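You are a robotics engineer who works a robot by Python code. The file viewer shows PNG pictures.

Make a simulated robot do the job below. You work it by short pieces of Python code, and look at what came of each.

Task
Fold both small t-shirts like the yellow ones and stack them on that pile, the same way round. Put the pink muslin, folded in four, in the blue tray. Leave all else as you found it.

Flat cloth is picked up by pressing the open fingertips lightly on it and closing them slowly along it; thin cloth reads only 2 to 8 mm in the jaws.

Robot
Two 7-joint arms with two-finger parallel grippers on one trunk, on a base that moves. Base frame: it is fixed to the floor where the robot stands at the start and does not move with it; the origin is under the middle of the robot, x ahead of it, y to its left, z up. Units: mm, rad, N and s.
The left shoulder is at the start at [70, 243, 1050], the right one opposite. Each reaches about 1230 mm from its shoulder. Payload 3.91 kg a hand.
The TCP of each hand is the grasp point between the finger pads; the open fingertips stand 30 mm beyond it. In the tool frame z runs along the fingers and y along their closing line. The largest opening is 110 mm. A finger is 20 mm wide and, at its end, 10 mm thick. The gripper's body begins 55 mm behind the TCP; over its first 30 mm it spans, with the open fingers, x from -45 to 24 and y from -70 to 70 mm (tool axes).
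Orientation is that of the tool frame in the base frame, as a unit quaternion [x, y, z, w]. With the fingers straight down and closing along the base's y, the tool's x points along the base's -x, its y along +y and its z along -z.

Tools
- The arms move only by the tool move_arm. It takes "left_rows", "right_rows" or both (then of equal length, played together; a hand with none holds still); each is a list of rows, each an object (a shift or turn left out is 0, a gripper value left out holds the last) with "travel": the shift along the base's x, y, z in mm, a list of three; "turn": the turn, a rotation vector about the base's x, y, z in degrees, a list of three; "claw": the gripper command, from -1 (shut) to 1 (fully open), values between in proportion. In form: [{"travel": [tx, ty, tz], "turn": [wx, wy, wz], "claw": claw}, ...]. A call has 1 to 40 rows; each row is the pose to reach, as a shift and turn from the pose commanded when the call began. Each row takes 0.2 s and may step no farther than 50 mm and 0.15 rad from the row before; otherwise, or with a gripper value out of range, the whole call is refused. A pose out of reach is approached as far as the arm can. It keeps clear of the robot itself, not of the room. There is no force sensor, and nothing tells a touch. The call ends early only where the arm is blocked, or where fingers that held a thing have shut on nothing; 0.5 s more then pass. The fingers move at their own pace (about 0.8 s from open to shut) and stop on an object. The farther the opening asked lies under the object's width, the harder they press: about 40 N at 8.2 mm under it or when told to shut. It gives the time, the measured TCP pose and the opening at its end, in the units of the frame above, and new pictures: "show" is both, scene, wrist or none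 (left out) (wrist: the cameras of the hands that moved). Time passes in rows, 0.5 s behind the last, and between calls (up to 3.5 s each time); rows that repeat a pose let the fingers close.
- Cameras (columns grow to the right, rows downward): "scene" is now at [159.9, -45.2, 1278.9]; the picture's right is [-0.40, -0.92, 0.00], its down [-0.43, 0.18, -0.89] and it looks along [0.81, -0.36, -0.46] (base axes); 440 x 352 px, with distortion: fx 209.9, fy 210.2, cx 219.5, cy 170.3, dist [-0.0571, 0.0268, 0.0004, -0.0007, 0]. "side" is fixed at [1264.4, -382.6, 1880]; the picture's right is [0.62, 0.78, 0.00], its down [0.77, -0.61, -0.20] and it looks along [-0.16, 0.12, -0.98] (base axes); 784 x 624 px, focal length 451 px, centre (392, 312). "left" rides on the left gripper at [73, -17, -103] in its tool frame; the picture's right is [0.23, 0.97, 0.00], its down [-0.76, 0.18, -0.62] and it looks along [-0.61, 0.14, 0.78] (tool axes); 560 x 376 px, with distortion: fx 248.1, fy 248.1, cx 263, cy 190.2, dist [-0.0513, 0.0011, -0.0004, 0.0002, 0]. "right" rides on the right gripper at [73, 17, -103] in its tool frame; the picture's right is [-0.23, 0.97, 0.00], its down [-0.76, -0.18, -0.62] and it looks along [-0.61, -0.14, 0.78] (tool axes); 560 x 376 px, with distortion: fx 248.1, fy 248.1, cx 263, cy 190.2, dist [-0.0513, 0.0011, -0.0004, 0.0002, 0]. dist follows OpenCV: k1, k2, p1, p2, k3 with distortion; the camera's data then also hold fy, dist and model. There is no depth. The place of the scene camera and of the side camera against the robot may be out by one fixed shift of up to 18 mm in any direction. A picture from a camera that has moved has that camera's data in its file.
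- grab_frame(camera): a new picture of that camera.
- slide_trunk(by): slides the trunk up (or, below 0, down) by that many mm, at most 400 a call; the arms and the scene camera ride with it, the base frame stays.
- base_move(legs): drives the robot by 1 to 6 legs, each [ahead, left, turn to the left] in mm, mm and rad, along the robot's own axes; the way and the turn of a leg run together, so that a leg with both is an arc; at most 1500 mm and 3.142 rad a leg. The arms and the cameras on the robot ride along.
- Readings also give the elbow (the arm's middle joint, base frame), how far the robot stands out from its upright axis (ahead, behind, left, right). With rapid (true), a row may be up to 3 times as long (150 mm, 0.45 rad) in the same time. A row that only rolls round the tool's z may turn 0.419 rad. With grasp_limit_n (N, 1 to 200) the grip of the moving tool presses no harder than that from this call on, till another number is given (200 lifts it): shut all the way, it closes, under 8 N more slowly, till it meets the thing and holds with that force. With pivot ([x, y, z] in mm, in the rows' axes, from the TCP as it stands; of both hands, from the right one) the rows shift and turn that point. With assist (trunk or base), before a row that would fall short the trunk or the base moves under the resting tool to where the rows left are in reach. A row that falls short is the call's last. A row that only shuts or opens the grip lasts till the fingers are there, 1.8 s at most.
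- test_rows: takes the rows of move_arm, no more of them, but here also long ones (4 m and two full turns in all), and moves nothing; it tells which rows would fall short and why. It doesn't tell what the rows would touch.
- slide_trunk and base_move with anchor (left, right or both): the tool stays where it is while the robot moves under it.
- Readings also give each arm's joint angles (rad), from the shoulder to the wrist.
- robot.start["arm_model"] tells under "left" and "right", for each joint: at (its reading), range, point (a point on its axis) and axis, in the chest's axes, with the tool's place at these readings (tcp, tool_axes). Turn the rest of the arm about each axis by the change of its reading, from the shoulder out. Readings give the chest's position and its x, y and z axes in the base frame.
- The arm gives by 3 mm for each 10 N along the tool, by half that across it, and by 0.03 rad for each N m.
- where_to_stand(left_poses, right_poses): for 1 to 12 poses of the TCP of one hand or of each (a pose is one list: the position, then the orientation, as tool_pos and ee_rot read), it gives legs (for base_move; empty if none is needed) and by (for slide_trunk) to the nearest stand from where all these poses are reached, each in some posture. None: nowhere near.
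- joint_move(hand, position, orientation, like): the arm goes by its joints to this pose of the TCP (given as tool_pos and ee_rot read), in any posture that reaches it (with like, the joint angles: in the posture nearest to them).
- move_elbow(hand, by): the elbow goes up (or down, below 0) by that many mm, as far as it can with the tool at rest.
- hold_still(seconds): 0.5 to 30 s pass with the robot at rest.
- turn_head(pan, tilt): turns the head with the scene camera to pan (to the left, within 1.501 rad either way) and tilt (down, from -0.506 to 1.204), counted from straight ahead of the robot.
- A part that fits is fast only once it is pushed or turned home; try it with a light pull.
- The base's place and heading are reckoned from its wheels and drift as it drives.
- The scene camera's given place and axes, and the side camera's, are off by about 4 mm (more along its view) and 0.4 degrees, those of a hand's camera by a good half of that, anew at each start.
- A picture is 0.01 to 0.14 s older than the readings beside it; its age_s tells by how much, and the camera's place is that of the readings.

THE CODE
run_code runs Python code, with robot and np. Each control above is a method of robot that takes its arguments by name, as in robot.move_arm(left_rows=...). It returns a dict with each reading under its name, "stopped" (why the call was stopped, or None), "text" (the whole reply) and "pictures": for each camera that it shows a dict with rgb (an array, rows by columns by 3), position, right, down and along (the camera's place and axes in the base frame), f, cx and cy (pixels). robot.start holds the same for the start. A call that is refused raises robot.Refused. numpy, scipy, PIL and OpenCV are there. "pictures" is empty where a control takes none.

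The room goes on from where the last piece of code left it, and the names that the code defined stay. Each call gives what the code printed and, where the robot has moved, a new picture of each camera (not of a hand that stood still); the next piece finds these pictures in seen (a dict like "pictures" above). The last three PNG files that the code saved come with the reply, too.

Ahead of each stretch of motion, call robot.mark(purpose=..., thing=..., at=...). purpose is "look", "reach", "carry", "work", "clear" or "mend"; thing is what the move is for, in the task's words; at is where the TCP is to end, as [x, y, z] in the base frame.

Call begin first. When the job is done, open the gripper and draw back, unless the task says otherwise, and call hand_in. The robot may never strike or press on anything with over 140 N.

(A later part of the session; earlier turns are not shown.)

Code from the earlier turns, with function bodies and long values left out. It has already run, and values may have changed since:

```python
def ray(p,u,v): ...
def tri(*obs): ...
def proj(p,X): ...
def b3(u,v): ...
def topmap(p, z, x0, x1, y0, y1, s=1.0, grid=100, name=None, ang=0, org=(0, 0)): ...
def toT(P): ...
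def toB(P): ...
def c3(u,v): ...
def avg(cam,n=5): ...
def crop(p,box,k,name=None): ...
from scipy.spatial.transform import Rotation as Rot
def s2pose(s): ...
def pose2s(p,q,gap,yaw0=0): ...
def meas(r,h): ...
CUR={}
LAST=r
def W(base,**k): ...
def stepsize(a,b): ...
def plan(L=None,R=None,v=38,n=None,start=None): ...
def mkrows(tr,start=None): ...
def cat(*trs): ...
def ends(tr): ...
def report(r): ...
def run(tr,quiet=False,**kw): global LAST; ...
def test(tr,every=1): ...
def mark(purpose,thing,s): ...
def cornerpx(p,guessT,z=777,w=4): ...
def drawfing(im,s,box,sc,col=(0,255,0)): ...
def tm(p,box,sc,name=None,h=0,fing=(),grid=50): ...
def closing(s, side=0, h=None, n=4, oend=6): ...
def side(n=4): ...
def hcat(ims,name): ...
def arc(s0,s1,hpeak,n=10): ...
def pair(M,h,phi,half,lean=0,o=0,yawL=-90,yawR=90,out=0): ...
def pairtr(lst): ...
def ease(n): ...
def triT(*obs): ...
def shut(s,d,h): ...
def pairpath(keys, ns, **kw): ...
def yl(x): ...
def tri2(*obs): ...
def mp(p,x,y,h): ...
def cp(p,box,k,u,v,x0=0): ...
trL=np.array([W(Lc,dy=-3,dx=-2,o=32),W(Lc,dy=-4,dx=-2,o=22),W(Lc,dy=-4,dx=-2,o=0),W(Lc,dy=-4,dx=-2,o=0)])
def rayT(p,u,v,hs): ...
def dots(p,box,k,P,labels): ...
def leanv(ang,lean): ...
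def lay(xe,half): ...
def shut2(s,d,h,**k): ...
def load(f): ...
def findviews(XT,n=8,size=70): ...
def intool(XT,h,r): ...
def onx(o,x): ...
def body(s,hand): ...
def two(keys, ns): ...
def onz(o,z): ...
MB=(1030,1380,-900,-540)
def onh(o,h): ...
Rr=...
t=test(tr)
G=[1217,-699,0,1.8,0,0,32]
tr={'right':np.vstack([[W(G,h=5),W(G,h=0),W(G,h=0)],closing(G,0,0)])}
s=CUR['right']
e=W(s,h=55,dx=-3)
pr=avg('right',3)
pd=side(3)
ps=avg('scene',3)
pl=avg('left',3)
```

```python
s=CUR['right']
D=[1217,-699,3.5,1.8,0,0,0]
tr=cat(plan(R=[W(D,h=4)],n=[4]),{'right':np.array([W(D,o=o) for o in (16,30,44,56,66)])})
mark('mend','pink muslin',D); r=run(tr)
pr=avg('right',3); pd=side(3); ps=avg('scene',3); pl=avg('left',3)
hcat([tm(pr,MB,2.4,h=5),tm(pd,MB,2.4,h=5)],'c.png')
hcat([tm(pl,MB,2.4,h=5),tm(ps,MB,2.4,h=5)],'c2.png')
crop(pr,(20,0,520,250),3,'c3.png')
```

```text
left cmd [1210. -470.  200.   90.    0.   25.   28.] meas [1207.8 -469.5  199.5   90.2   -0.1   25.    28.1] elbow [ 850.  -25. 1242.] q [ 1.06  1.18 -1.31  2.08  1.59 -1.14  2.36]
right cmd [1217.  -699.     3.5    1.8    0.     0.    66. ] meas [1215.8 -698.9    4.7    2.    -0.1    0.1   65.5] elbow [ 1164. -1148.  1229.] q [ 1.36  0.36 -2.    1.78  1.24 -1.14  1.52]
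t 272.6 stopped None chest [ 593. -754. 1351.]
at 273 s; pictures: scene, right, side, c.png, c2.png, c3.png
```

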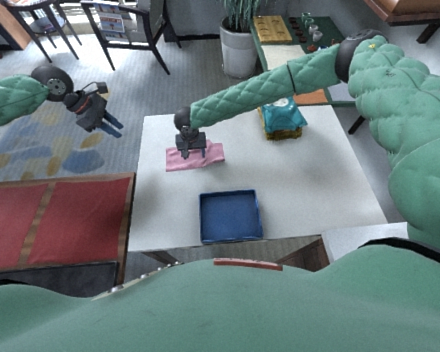

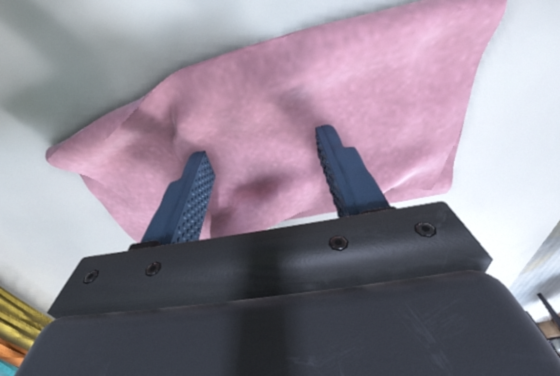

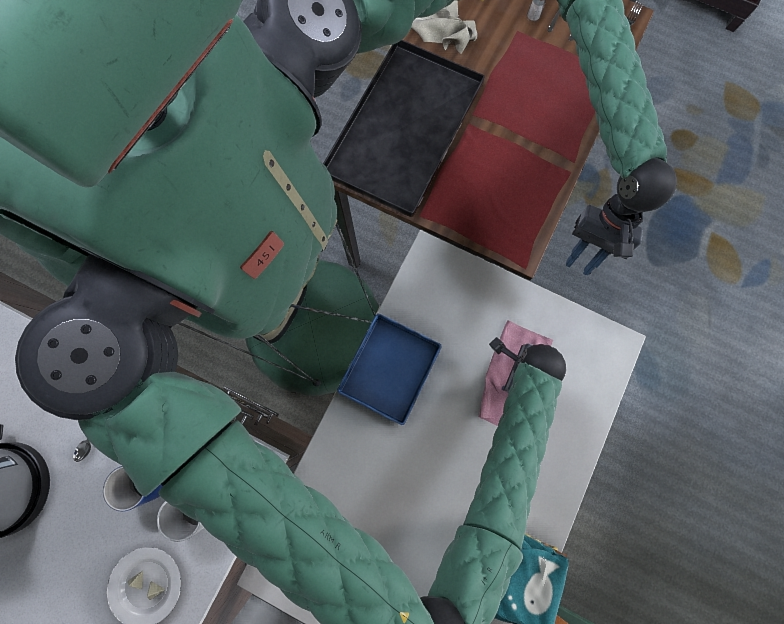

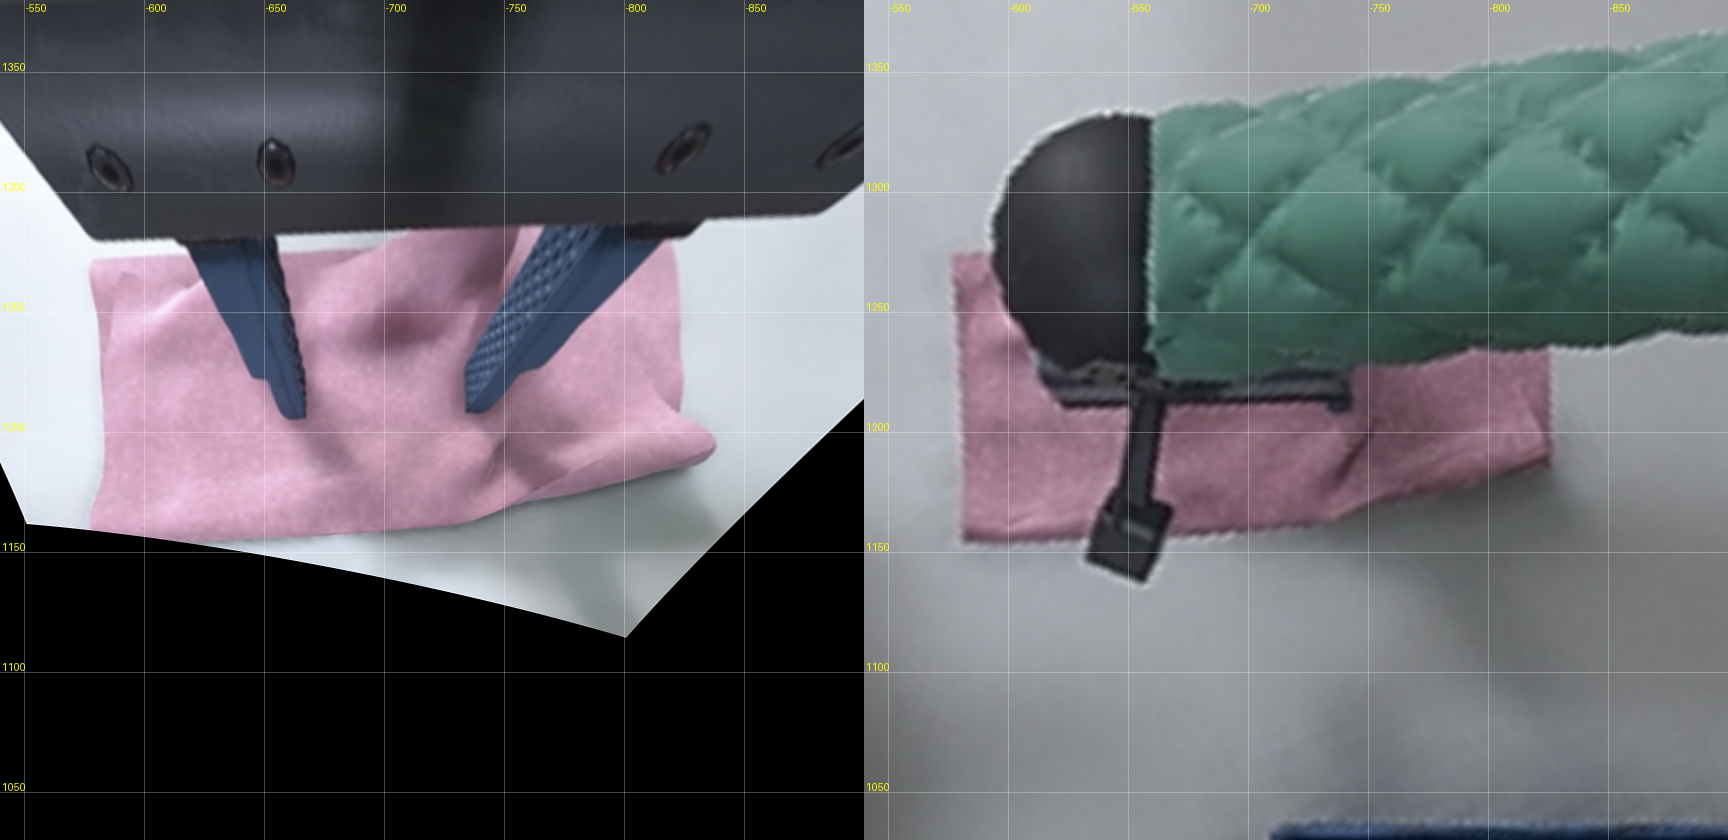

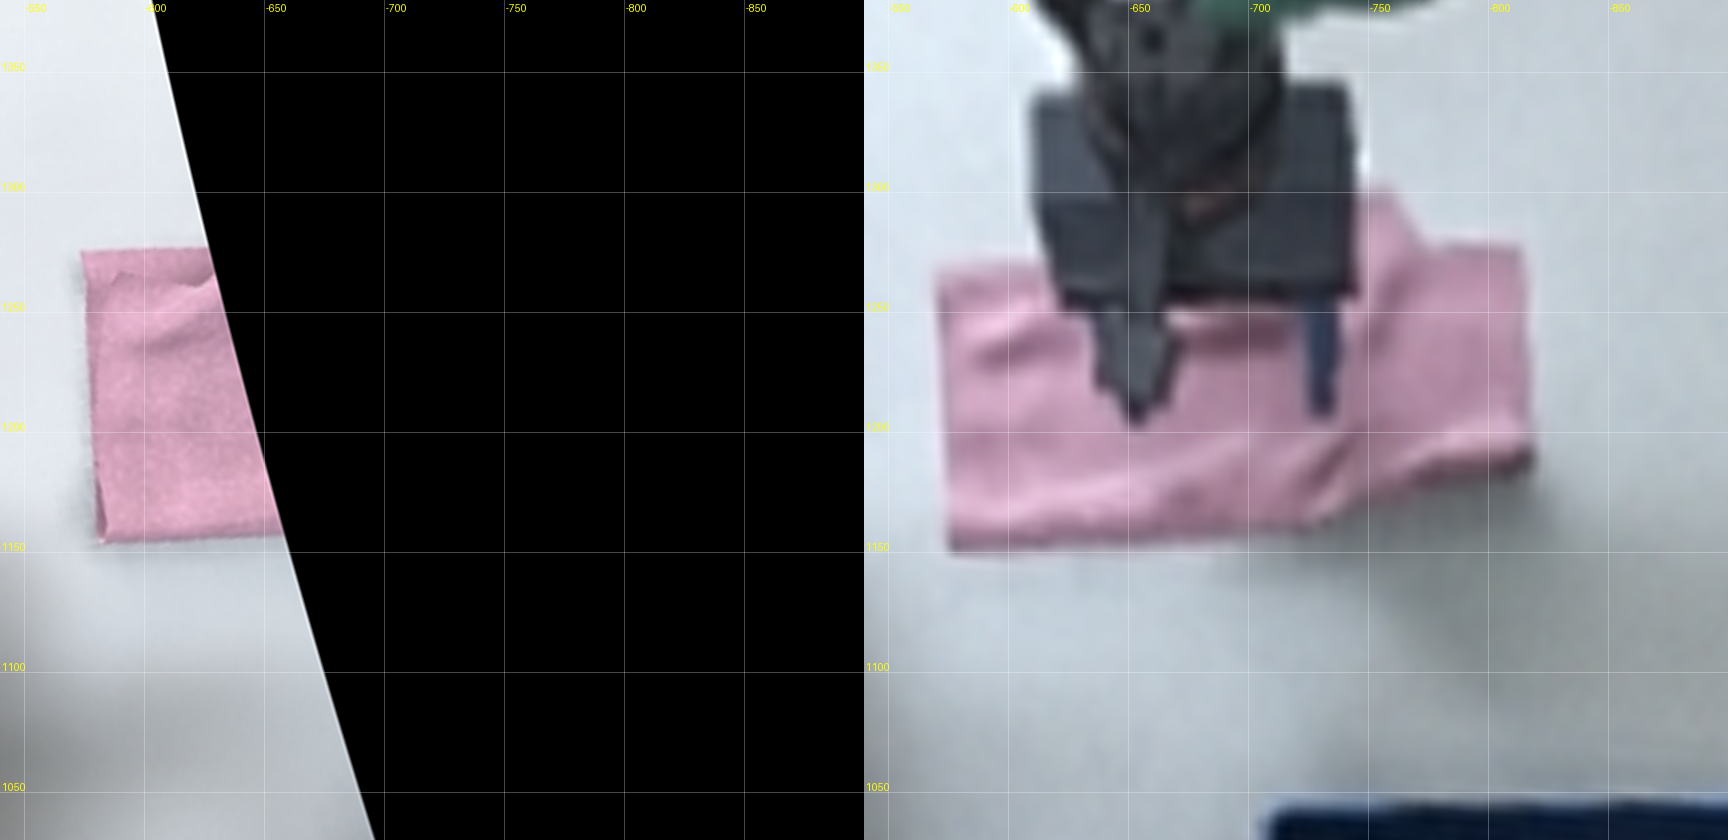

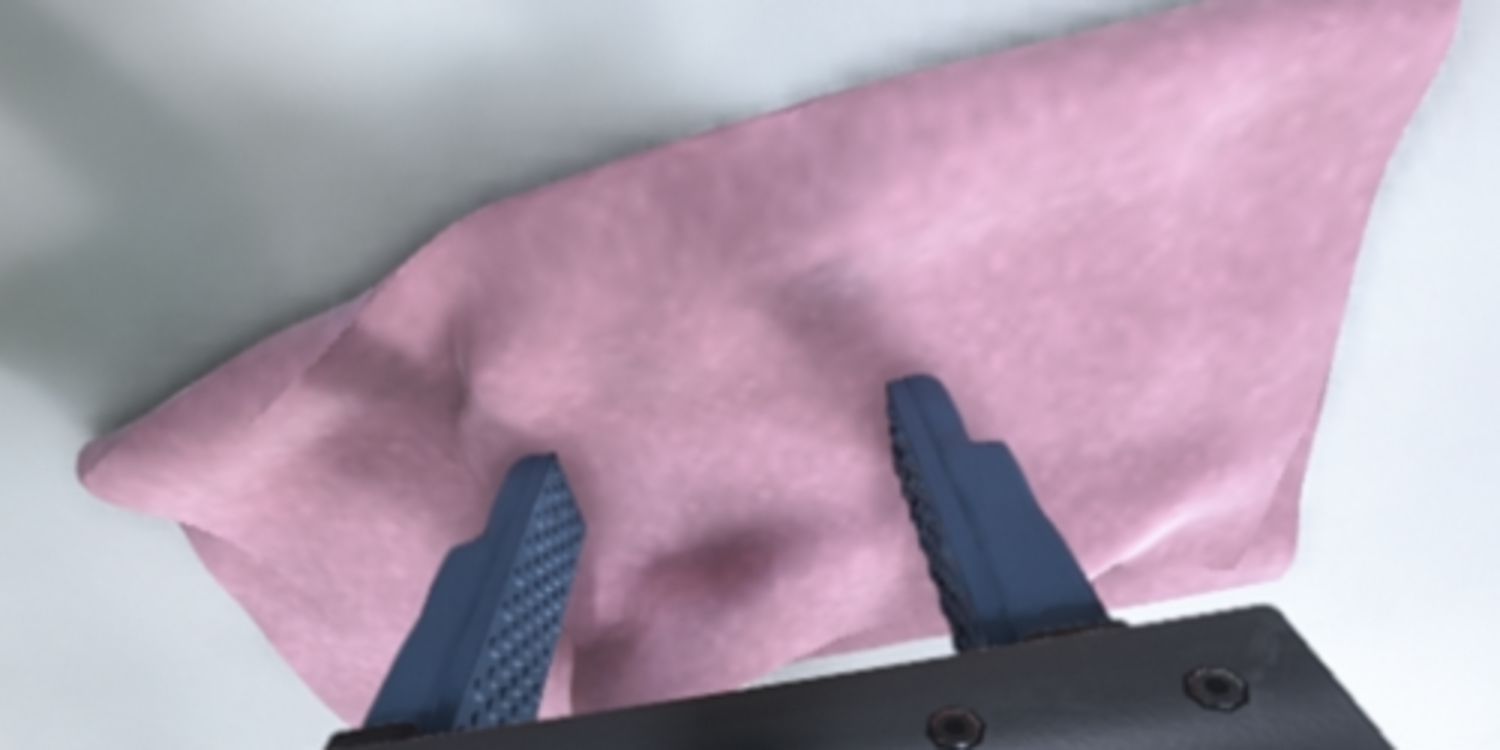

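```python
s=CUR['right']
e=[1275,-775,85,1.8,0,0,34]
tr=plan(R=[W(s,h=42,dx=3,dy=-4),e],n=[2,4])
mark('mend','pink muslin',e); r=run(tr)
pr=avg('right',3); pd=side(3); ps=avg('scene',3); pl=avg('left',3)
hcat([tm(pr,MB,2.4,h=5),tm(pd,MB,2.4,h=5)],'c.png')
hcat([crop(ps,(150,115,240,185),10)],'c2.png')
crop(pr,(100,0,520,250),4,'c3.png')
```

```text
left cmd [1210. -470.  200.   90.    0.   25.   28.] meas [1207.8 -469.9  199.7   90.2   -0.1   25.    28.1] elbow [ 849.  -24. 1243.] q [ 1.05  1.18 -1.31  2.08  1.59 -1.14  2.36]
right cmd [1275.  -775.    85.     1.8    0.     0.    34. ] meas [1274.  -775.9   85.4    1.9   -0.1    0.1   33.8] elbow [ 1146. -1223.  1286.] q [ 1.46  0.51 -1.95  1.82  1.35 -1.18  1.36]
t 274.8 stopped None chest [ 594. -755. 1352.]
at 275 s; pictures: scene, right, side, c.png, c2.png, c3.png
```

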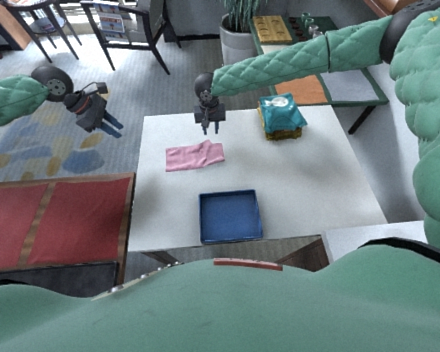

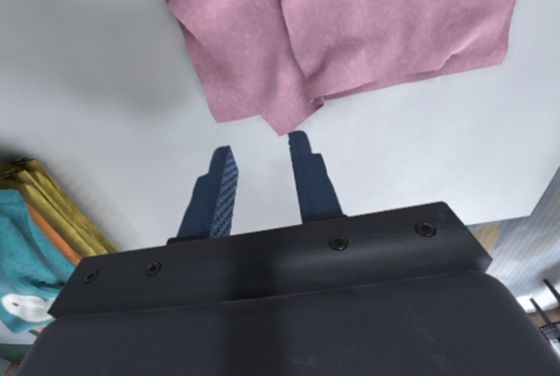

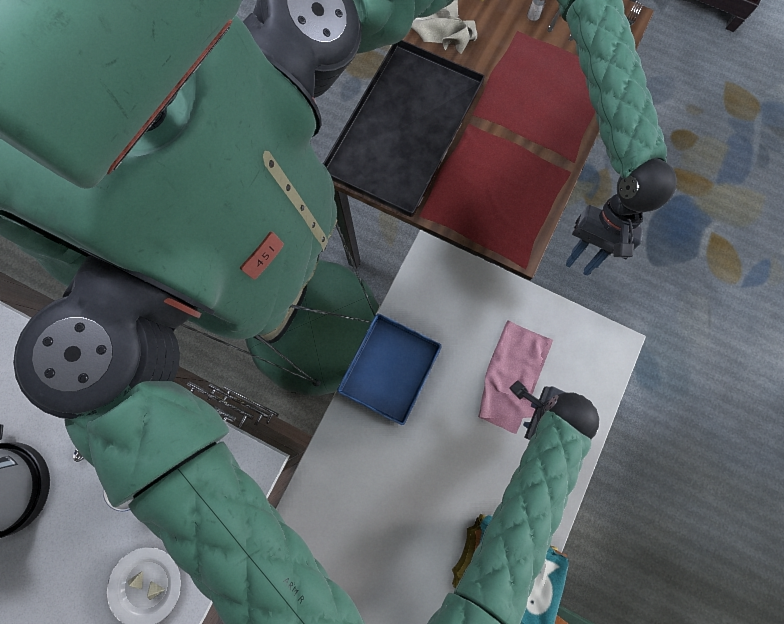

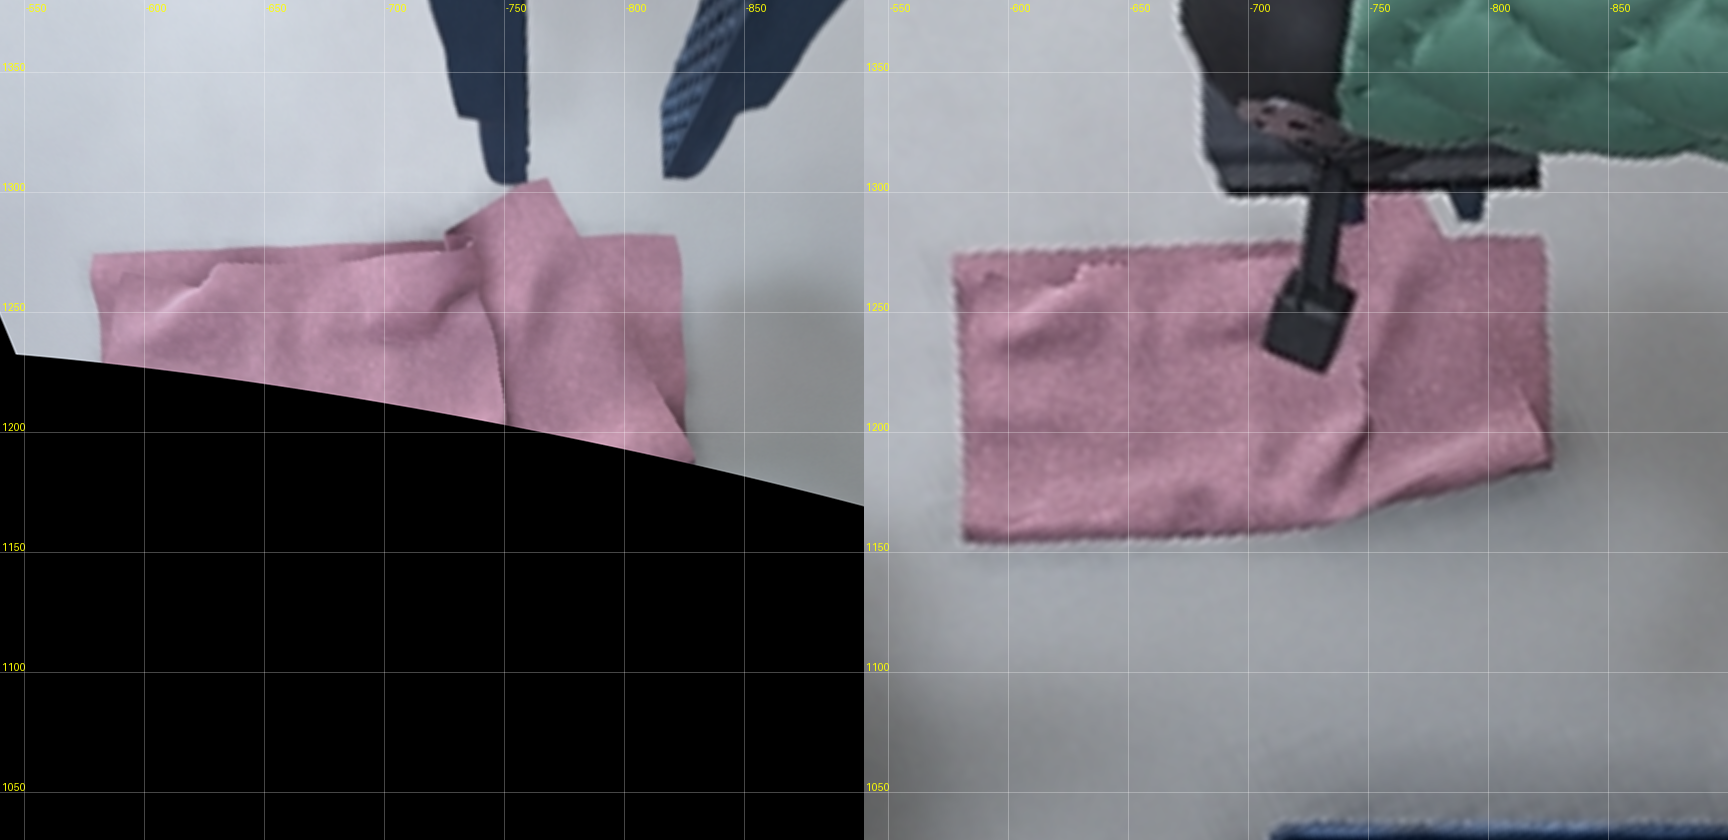

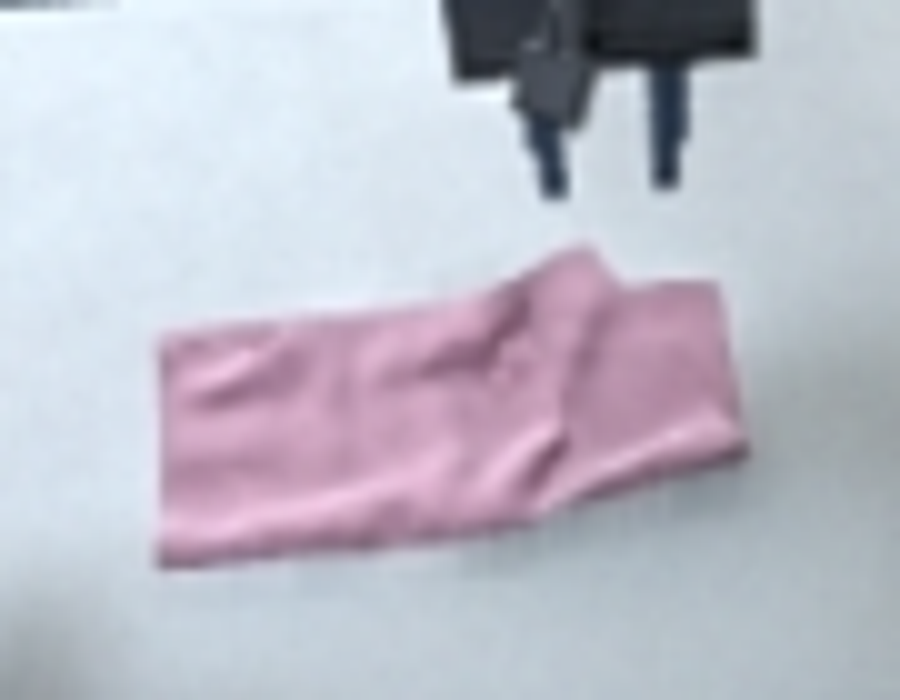

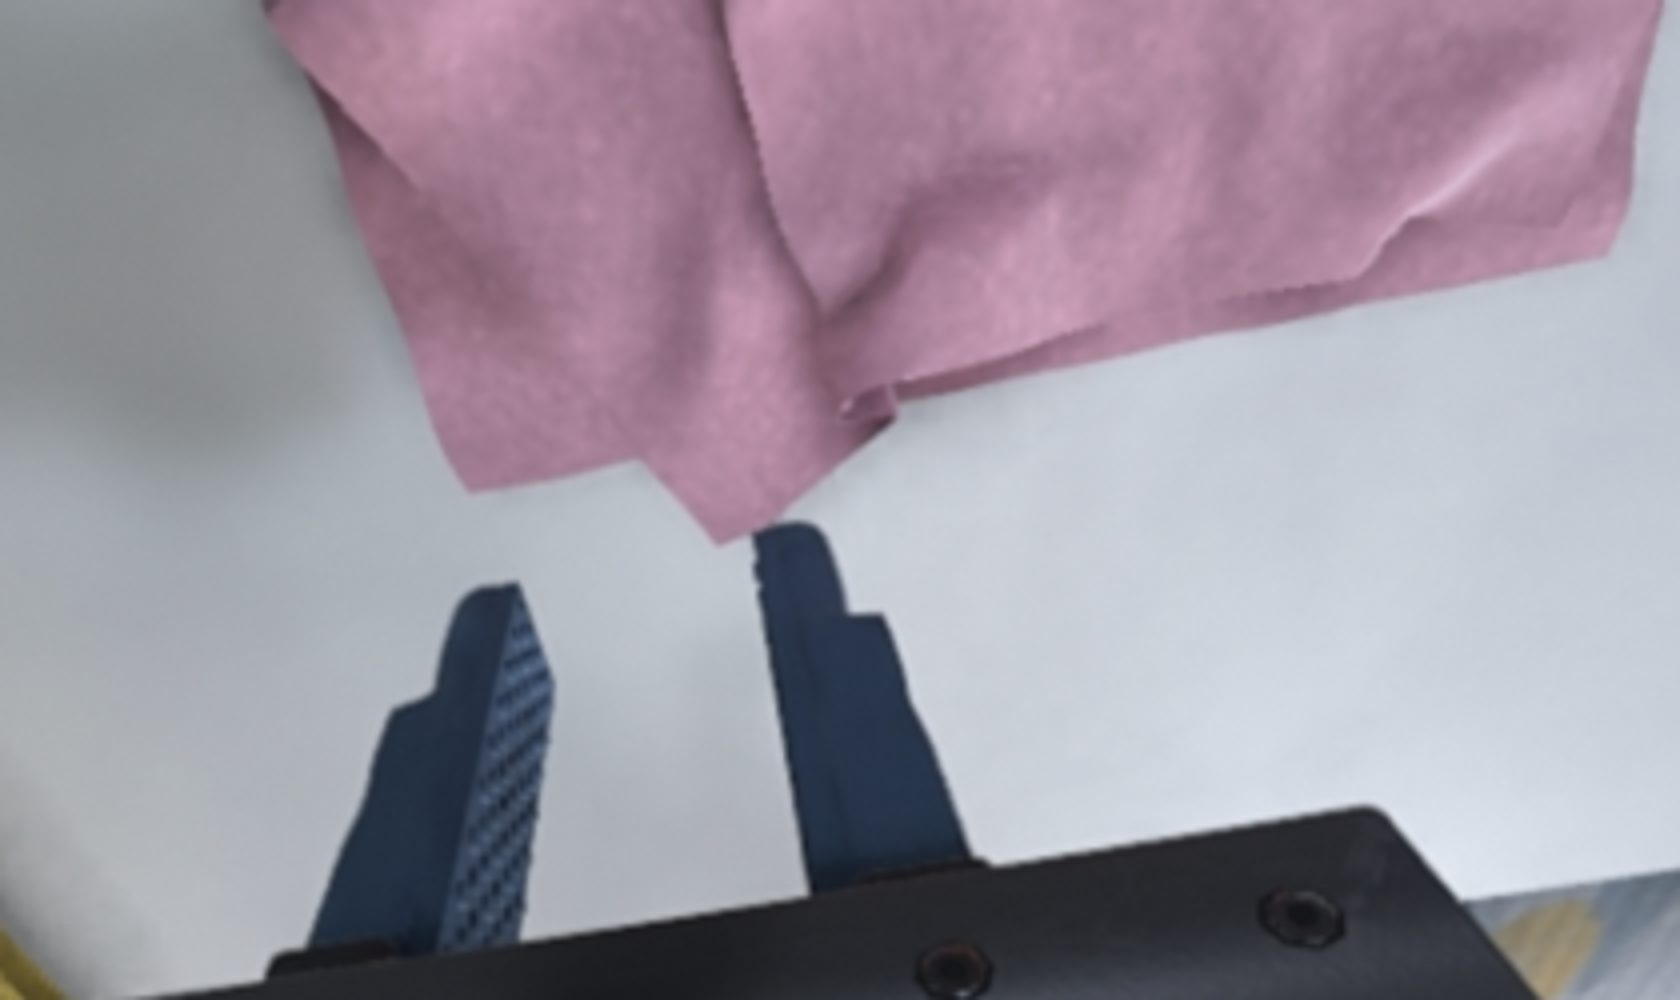

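```python
BX=(100,0,520,250)
C=onh(cp(pr,BX,4,719,545),3.7); E1=onh(cp(pr,BX,4,640,458),4); E2=onh(cp(pr,BX,4,893,420),6); K=onh(cp(pr,BX,4,471,492),3.7); print(C,E1,E2,K)
u=np.array([-0.887,-0.463]); v=np.array([-0.463,0.887])
c=C[:2]+4.5*u+17.5*v; lx,ly=leanv(-62.4,3.5)
G=[c[0]+1,c[1],0.5,27.6,lx,ly,27]
tr=plan(R=[W(G,h=16)],n=[5])
mark('mend','pink muslin',G); r=run(tr)
pr=avg('right',3)
ZB=(1230,1340,-840,-700)
hcat([tm(pr,ZB,6,h=4,fing=[meas(r,'right')],grid=10)],'c.png')
```

```text
[1306.4 -767.4    3.7] [1282.  -781.4    4. ] [1283.2 -726.     6. ] [1282.4 -820.8    3.7]
left cmd [1210. -470.  200.   90.    0.   25.   28.] meas [1207.7 -469.6  199.6   90.2   -0.1   25.    28.1] elbow [ 849.  -24. 1242.] q [ 1.05  1.18 -1.31  2.08  1.59 -1.14  2.36]
right cmd [1295.3 -754.    16.    27.6    1.6   -3.1   27. ] meas [1294.3 -754.8   16.2   27.5    1.6   -3.1   27.7] elbow [ 1154. -1191.  1251.] q [ 1.4   0.44 -1.99  1.67  1.38 -1.06  0.84]
t 277.2 stopped None chest [ 594. -755. 1351.]
at 277 s; pictures: scene, right, side, c.png
```

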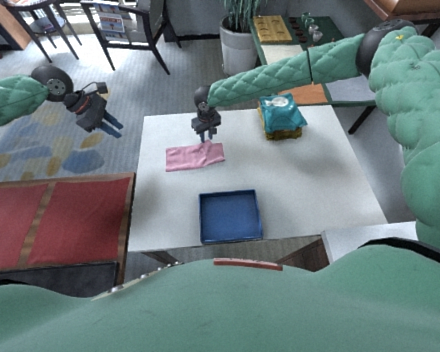

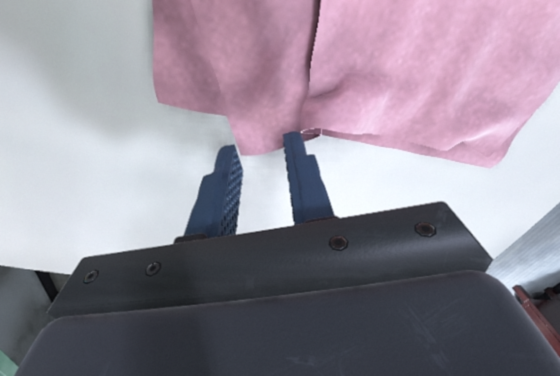

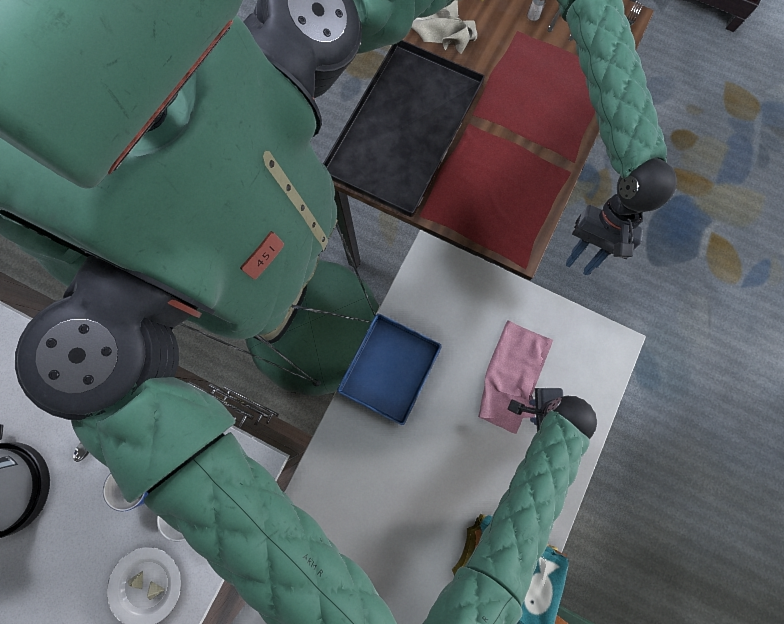

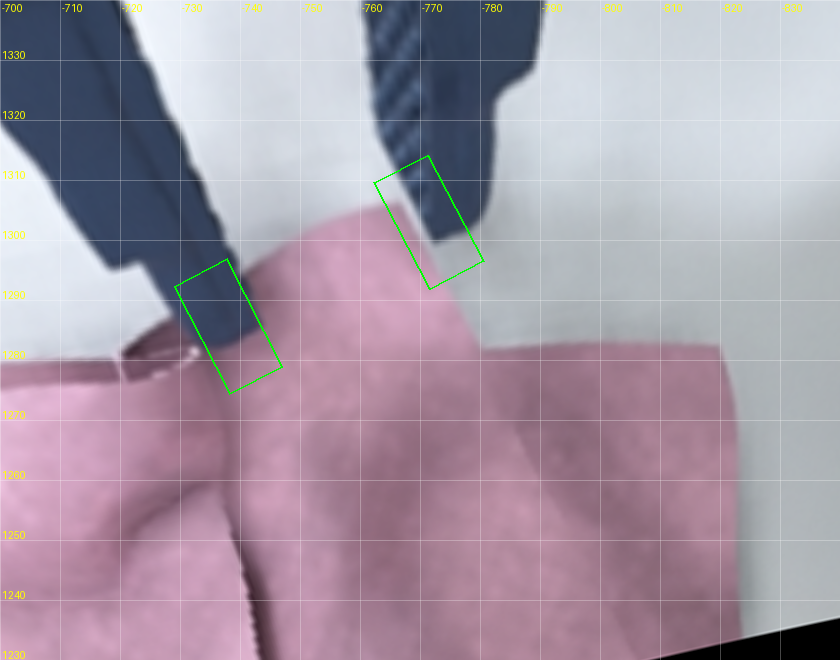

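```python
d=2*u+1.5*v
G2=W(G,dx=d[0],dy=d[1],h=0.3)
tr={'right':np.vstack([[W(G2,h=6),W(G2,h=0.3)],closing(G2,1,0.3,n=3,oend=2)])}
mark('mend','pink muslin',G2); r=run(tr)
pr=avg('right',3); ps=avg('scene',3)
hcat([tm(pr,ZB,6,h=4,grid=10),crop(pr,(140,20,380,220),4)],'c.png')
```

```text
left cmd [1210. -470.  200.   90.    0.   25.   28.] meas [1207.6 -469.6  199.5   90.2   -0.1   25.    28.1] elbow [ 850.  -25. 1242.] q [ 1.05  1.18 -1.31  2.08  1.59 -1.14  2.36]
right cmd [1287.  -742.5    0.3   27.6    1.6   -3.1    0. ] meas [1287.4 -743.2    4.1   27.5    1.3   -2.7    0. ] elbow [ 1155. -1181.  1240.] q [ 1.38  0.42 -1.99  1.66  1.35 -1.06  0.86]
t 278.6 stopped None chest [ 593. -755. 1351.]
at 279 s; pictures: scene, right, side, c.png
```

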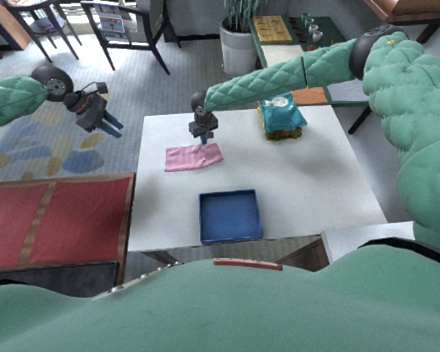

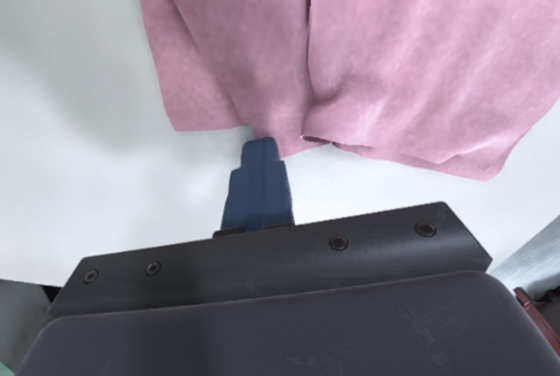

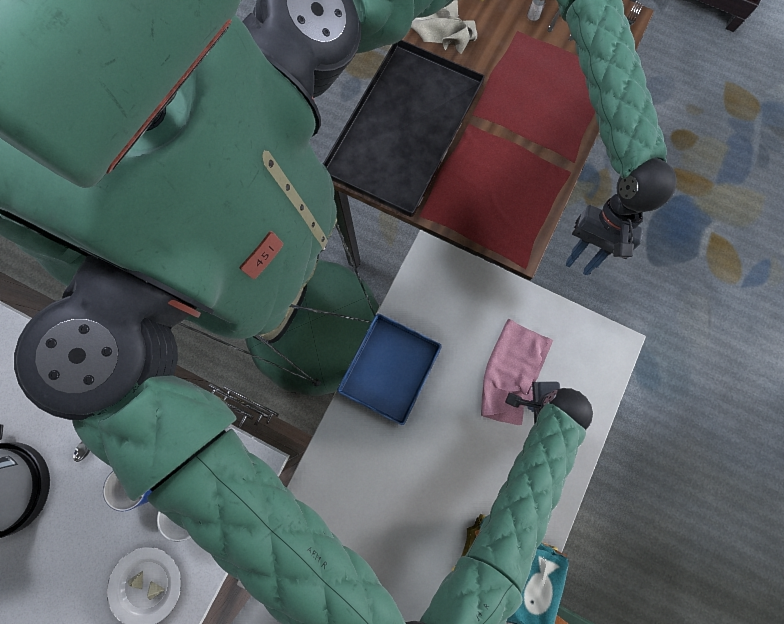

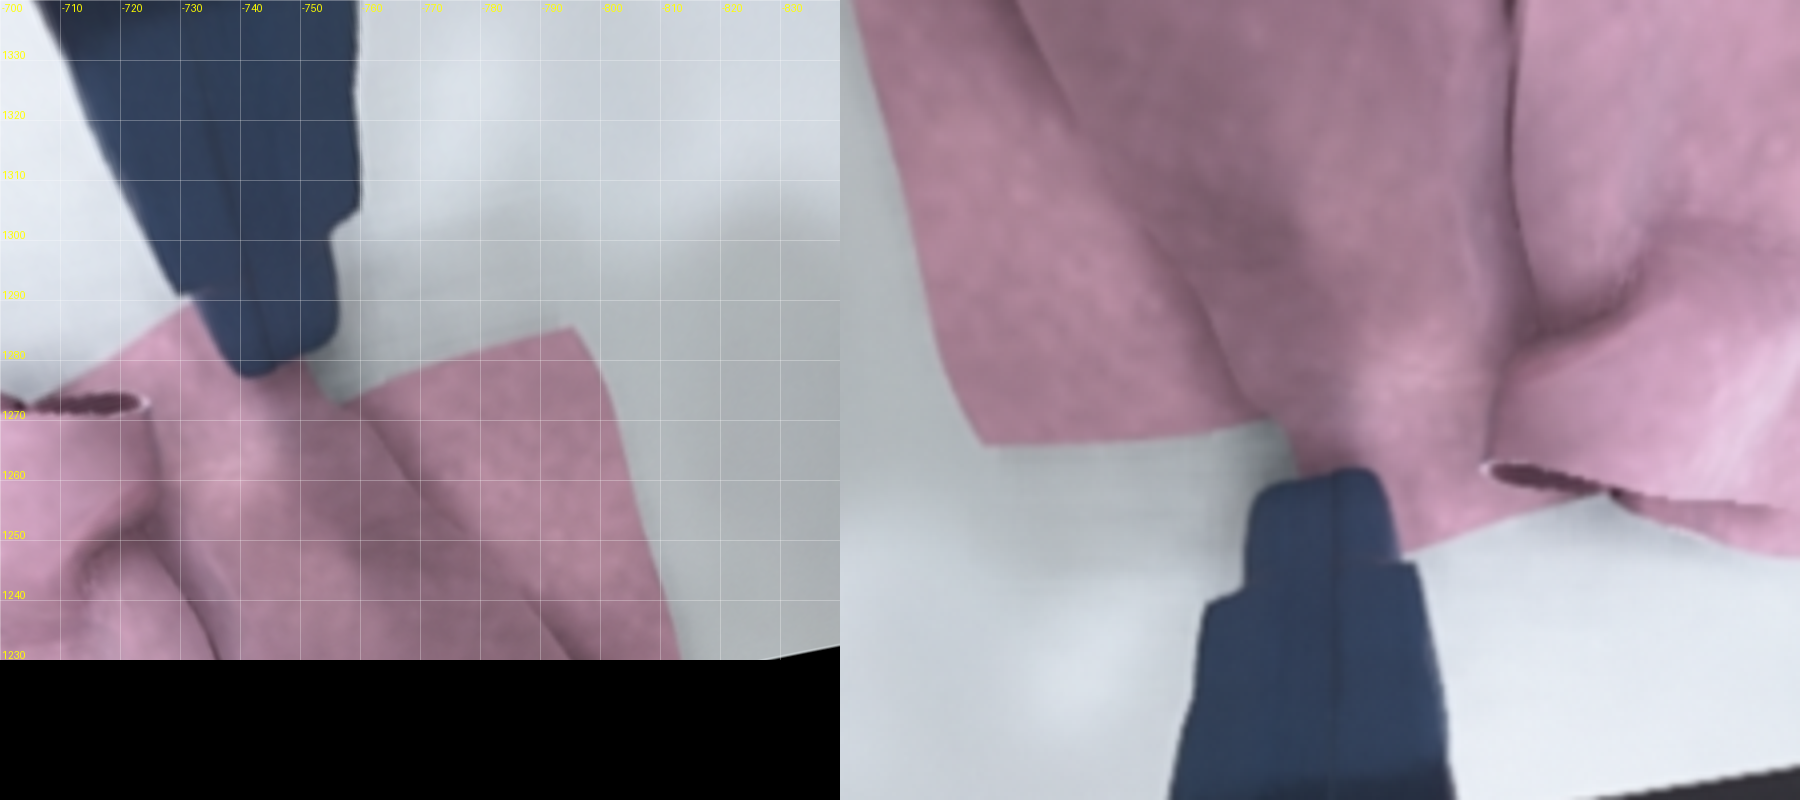

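```python
pd=side(4); pl=avg('left',3)
hcat([tm(pr,MB,2.4,h=5),tm(pd,MB,2.4,h=5)],'c.png')
hcat([crop(ps,(150,115,240,185),10),tm(pl,MB,2.4,h=5)],'c2.png')
crop(pr,(120,0,560,220),4,'c3.png')
```

```text
at 279 s; pictures: c.png, c2.png, c3.png
```

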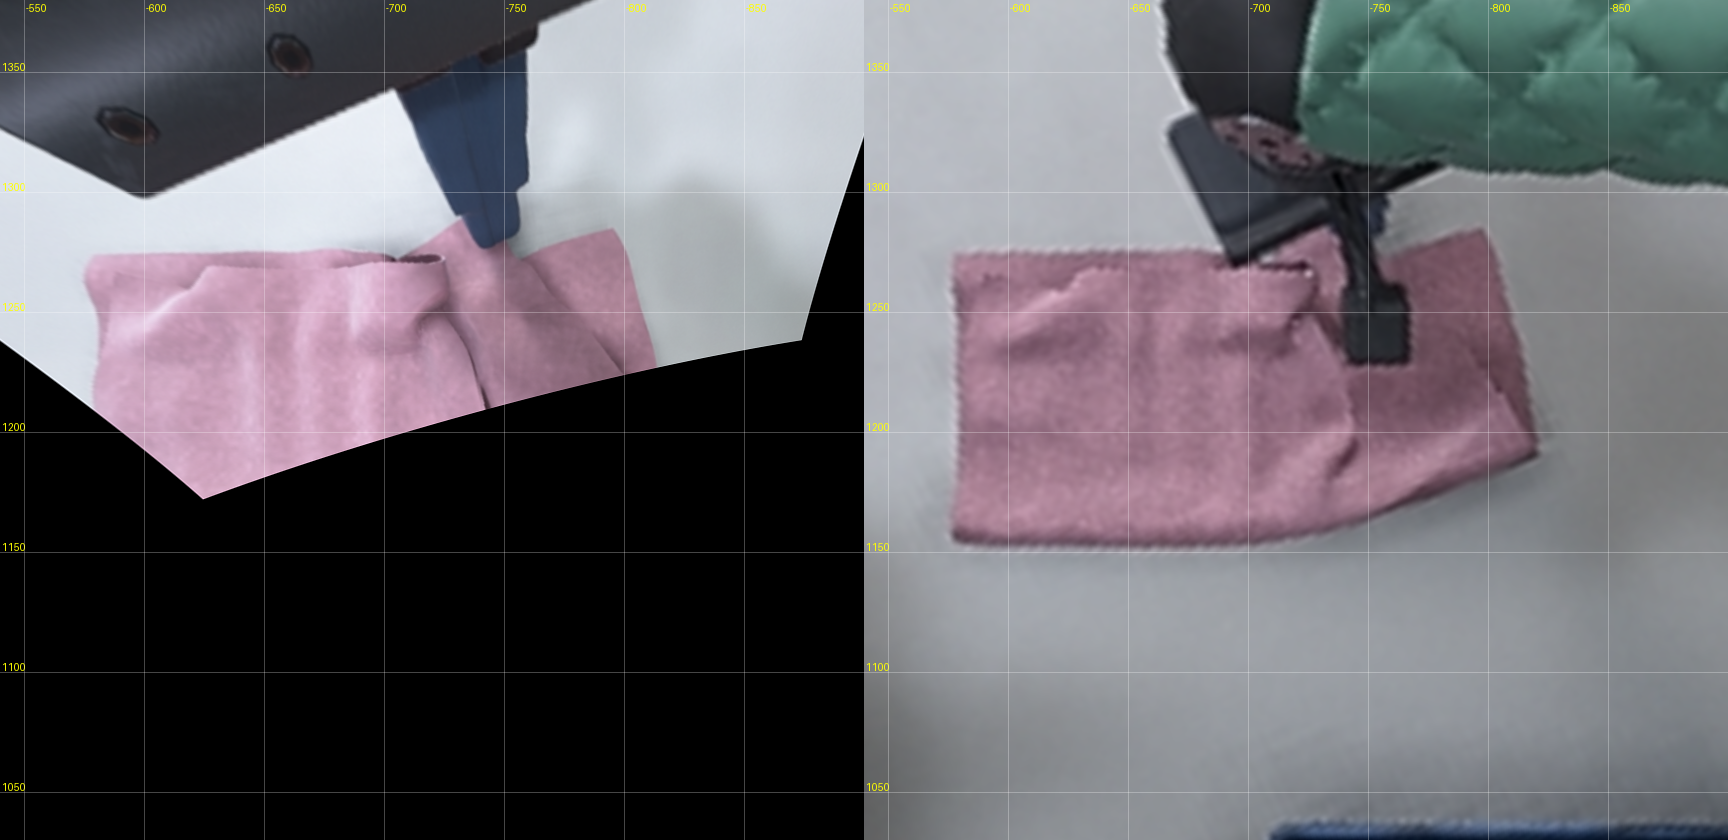

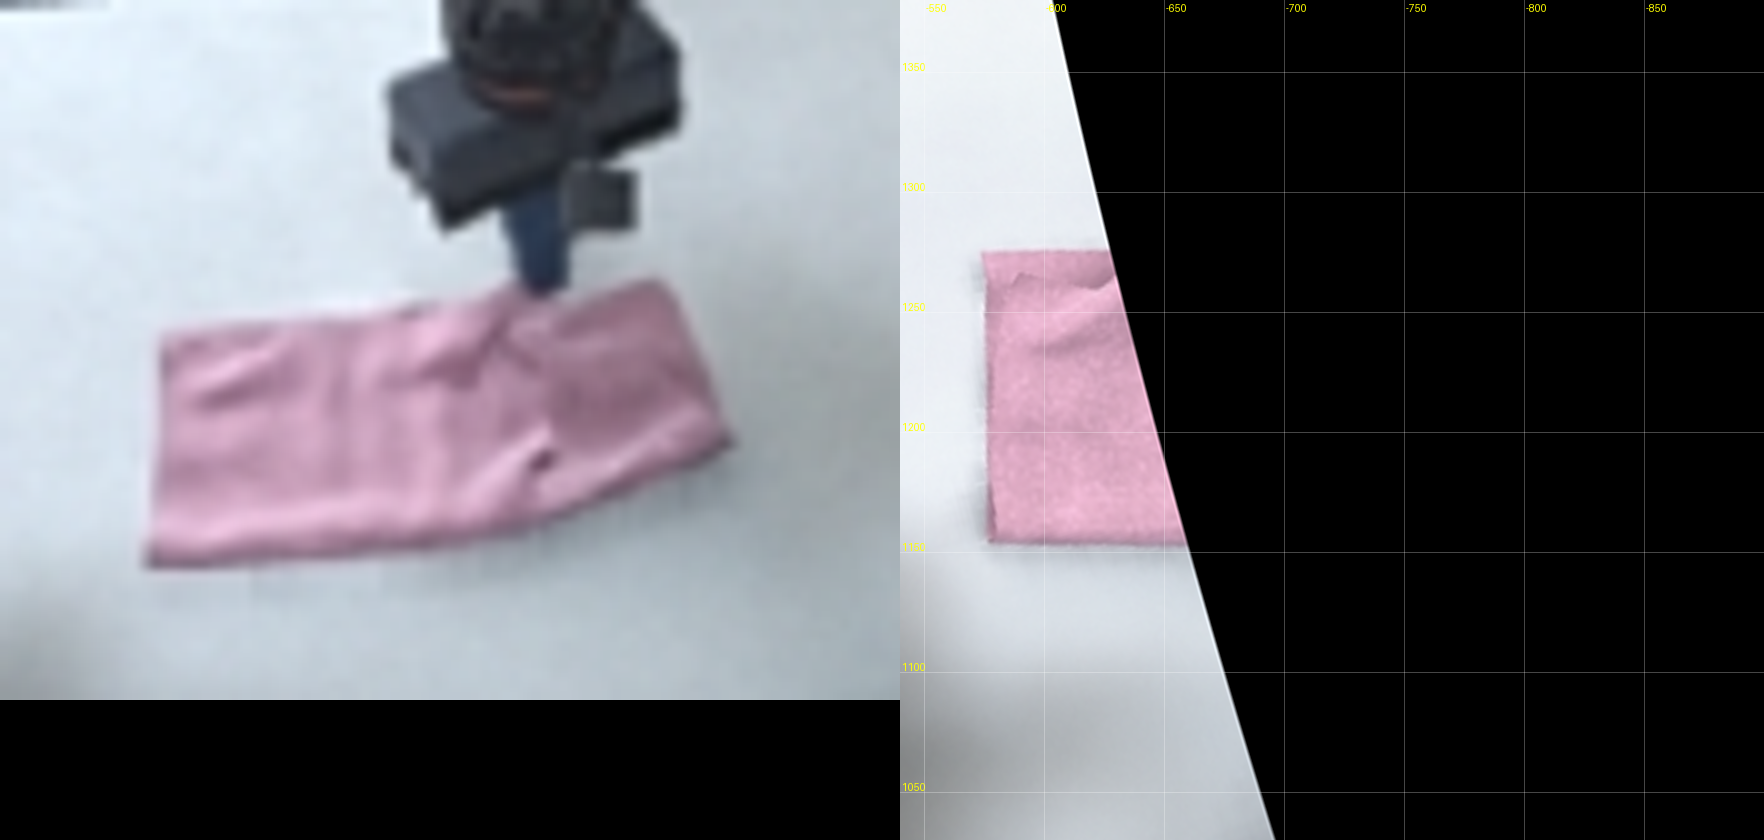

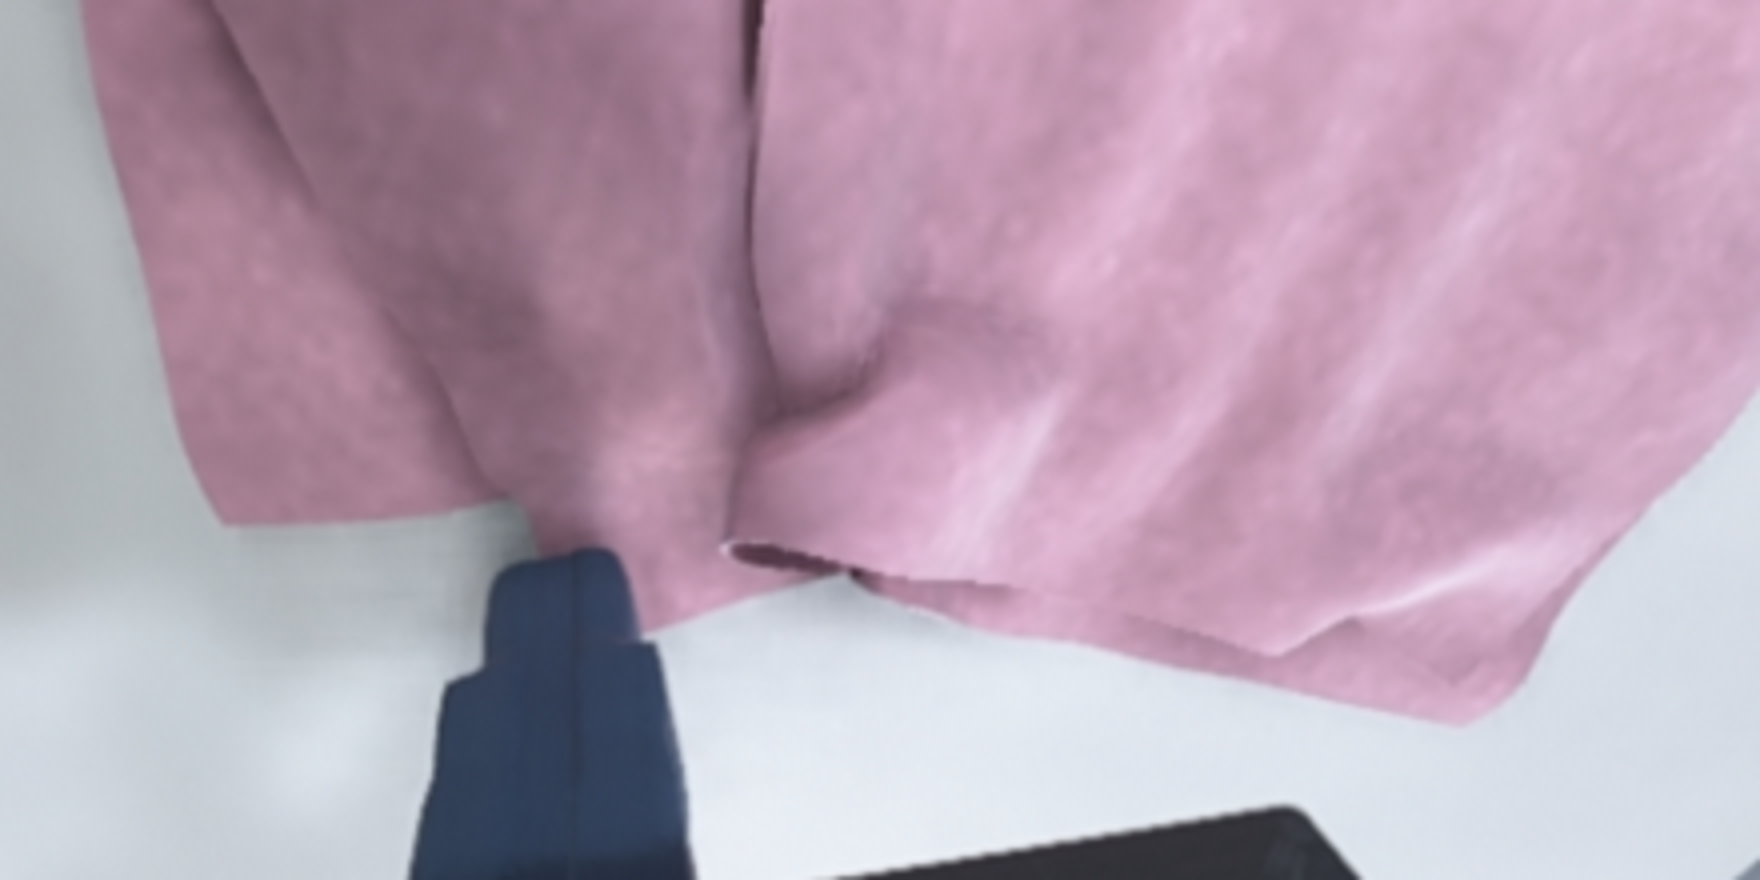

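```python
s=CUR['right']
PL=[1247,-607,7.5,90,0,35,10]
R0=[1294,-736.3,1.5,27.6,0,0,0]
trL=plan(L=[W(PL,h=50,dy=12),PL],v=[45,18])
N=len(trL['left'])
Rr=[s]*(N-4)+[W(s,h=9,lx=.8,ly=-1.5),W(R0,h=9),W(R0,h=4),R0]
tr={'left':trL['left'],'right':np.array(Rr,float)}
drag=plan(R=[[1303,-760,1.5,19,0,0,0],[1302,-790,1.5,10,0,0,0],[1293.5,-819,1.5,2,0,0,0]],n=[3,3,4],start={'right':np.array(R0,float)})
t=test(tr); print(N)
if 'every row' in t['text']:
    mark('mend','pink muslin',PL); r=run(tr)
    mark('mend','pink muslin',drag['right'][-1]); r=run(drag)
    pr=avg('right',3); pd=side(3); ps=avg('scene',3); pl=avg('left',3)
    hcat([tm(pr,MB,2.4,h=5),tm(pd,MB,2.4,h=5)],'c.png')
    hcat([crop(ps,(150,115,240,185),10),tm(pl,MB,2.4,h=5)],'c2.png')
```

```text
Traceback (most recent call last):
  File "code105", line 4, in <module>
    trL=plan(L=[W(PL,h=50,dy=12),PL],v=[45,18])
  File "code10", line 38, in plan
    d,a=stepsize(K[h][i],K[h][i+1]); a=max(a,np.radians(abs(K[h][i][3]-K[h][i+1][3])))
        ~~~~~~~~^^^^^^^^^^^^^^^^^^^
  File "code10", line 28, in stepsize
    pa,Ra=s2pose(a); pb,Rb=s2pose(b); return np.linalg.norm(pa-pb),(Rb*Ra.inv()).magnitude()
          ~~~~~~^^^
  File "code10", line 8, in s2pose
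    R=RT*Rot.from_rotvec(np.radians([-s[5],s[4],0]))*Rot.from_euler('z',s[3],degrees=True)*R0
      ~~~~~~~~~~~~~~~~~~~~~~~~~~~~~~~~~~~~~~~~~~~~~~~~~~~~~~~~~~~~~~~~~~~~~~~~~~~~~~~~~~~~^~~
TypeError: Argument 'other' has incorrect type (expected scipy.spatial.transform._rotation.Rotation, got list)
at 279 s; pictures: none, as the robot has not moved
```

```python
R0=Rot.from_matrix(np.diag([-1.,1,-1]))
for hh in ('left','right'):
    p_,R_=s2pose(CUR[hh]); print(p_.round(1),LAST[hh+'_tool_pos'],np.degrees((R_*Rot.from_quat(LAST[hh+'_ee_rot']).inv()).magnitude()).round(2), meas(LAST,hh).round(1))
```

```text
[1289.9   96.9 1004.2] [1287.5, 96.2, 1003.7] 0.2 [1207.6 -469.6  199.5   90.2   -0.1   25.    28.1]
[1481.7 -130.1  807.2] [1482.1, -130.5, 811.1] 0.5 [1287.4 -743.2    4.1   27.5    1.3   -2.7    0. ]
at 279 s; pictures: none, as the robot has not moved
```

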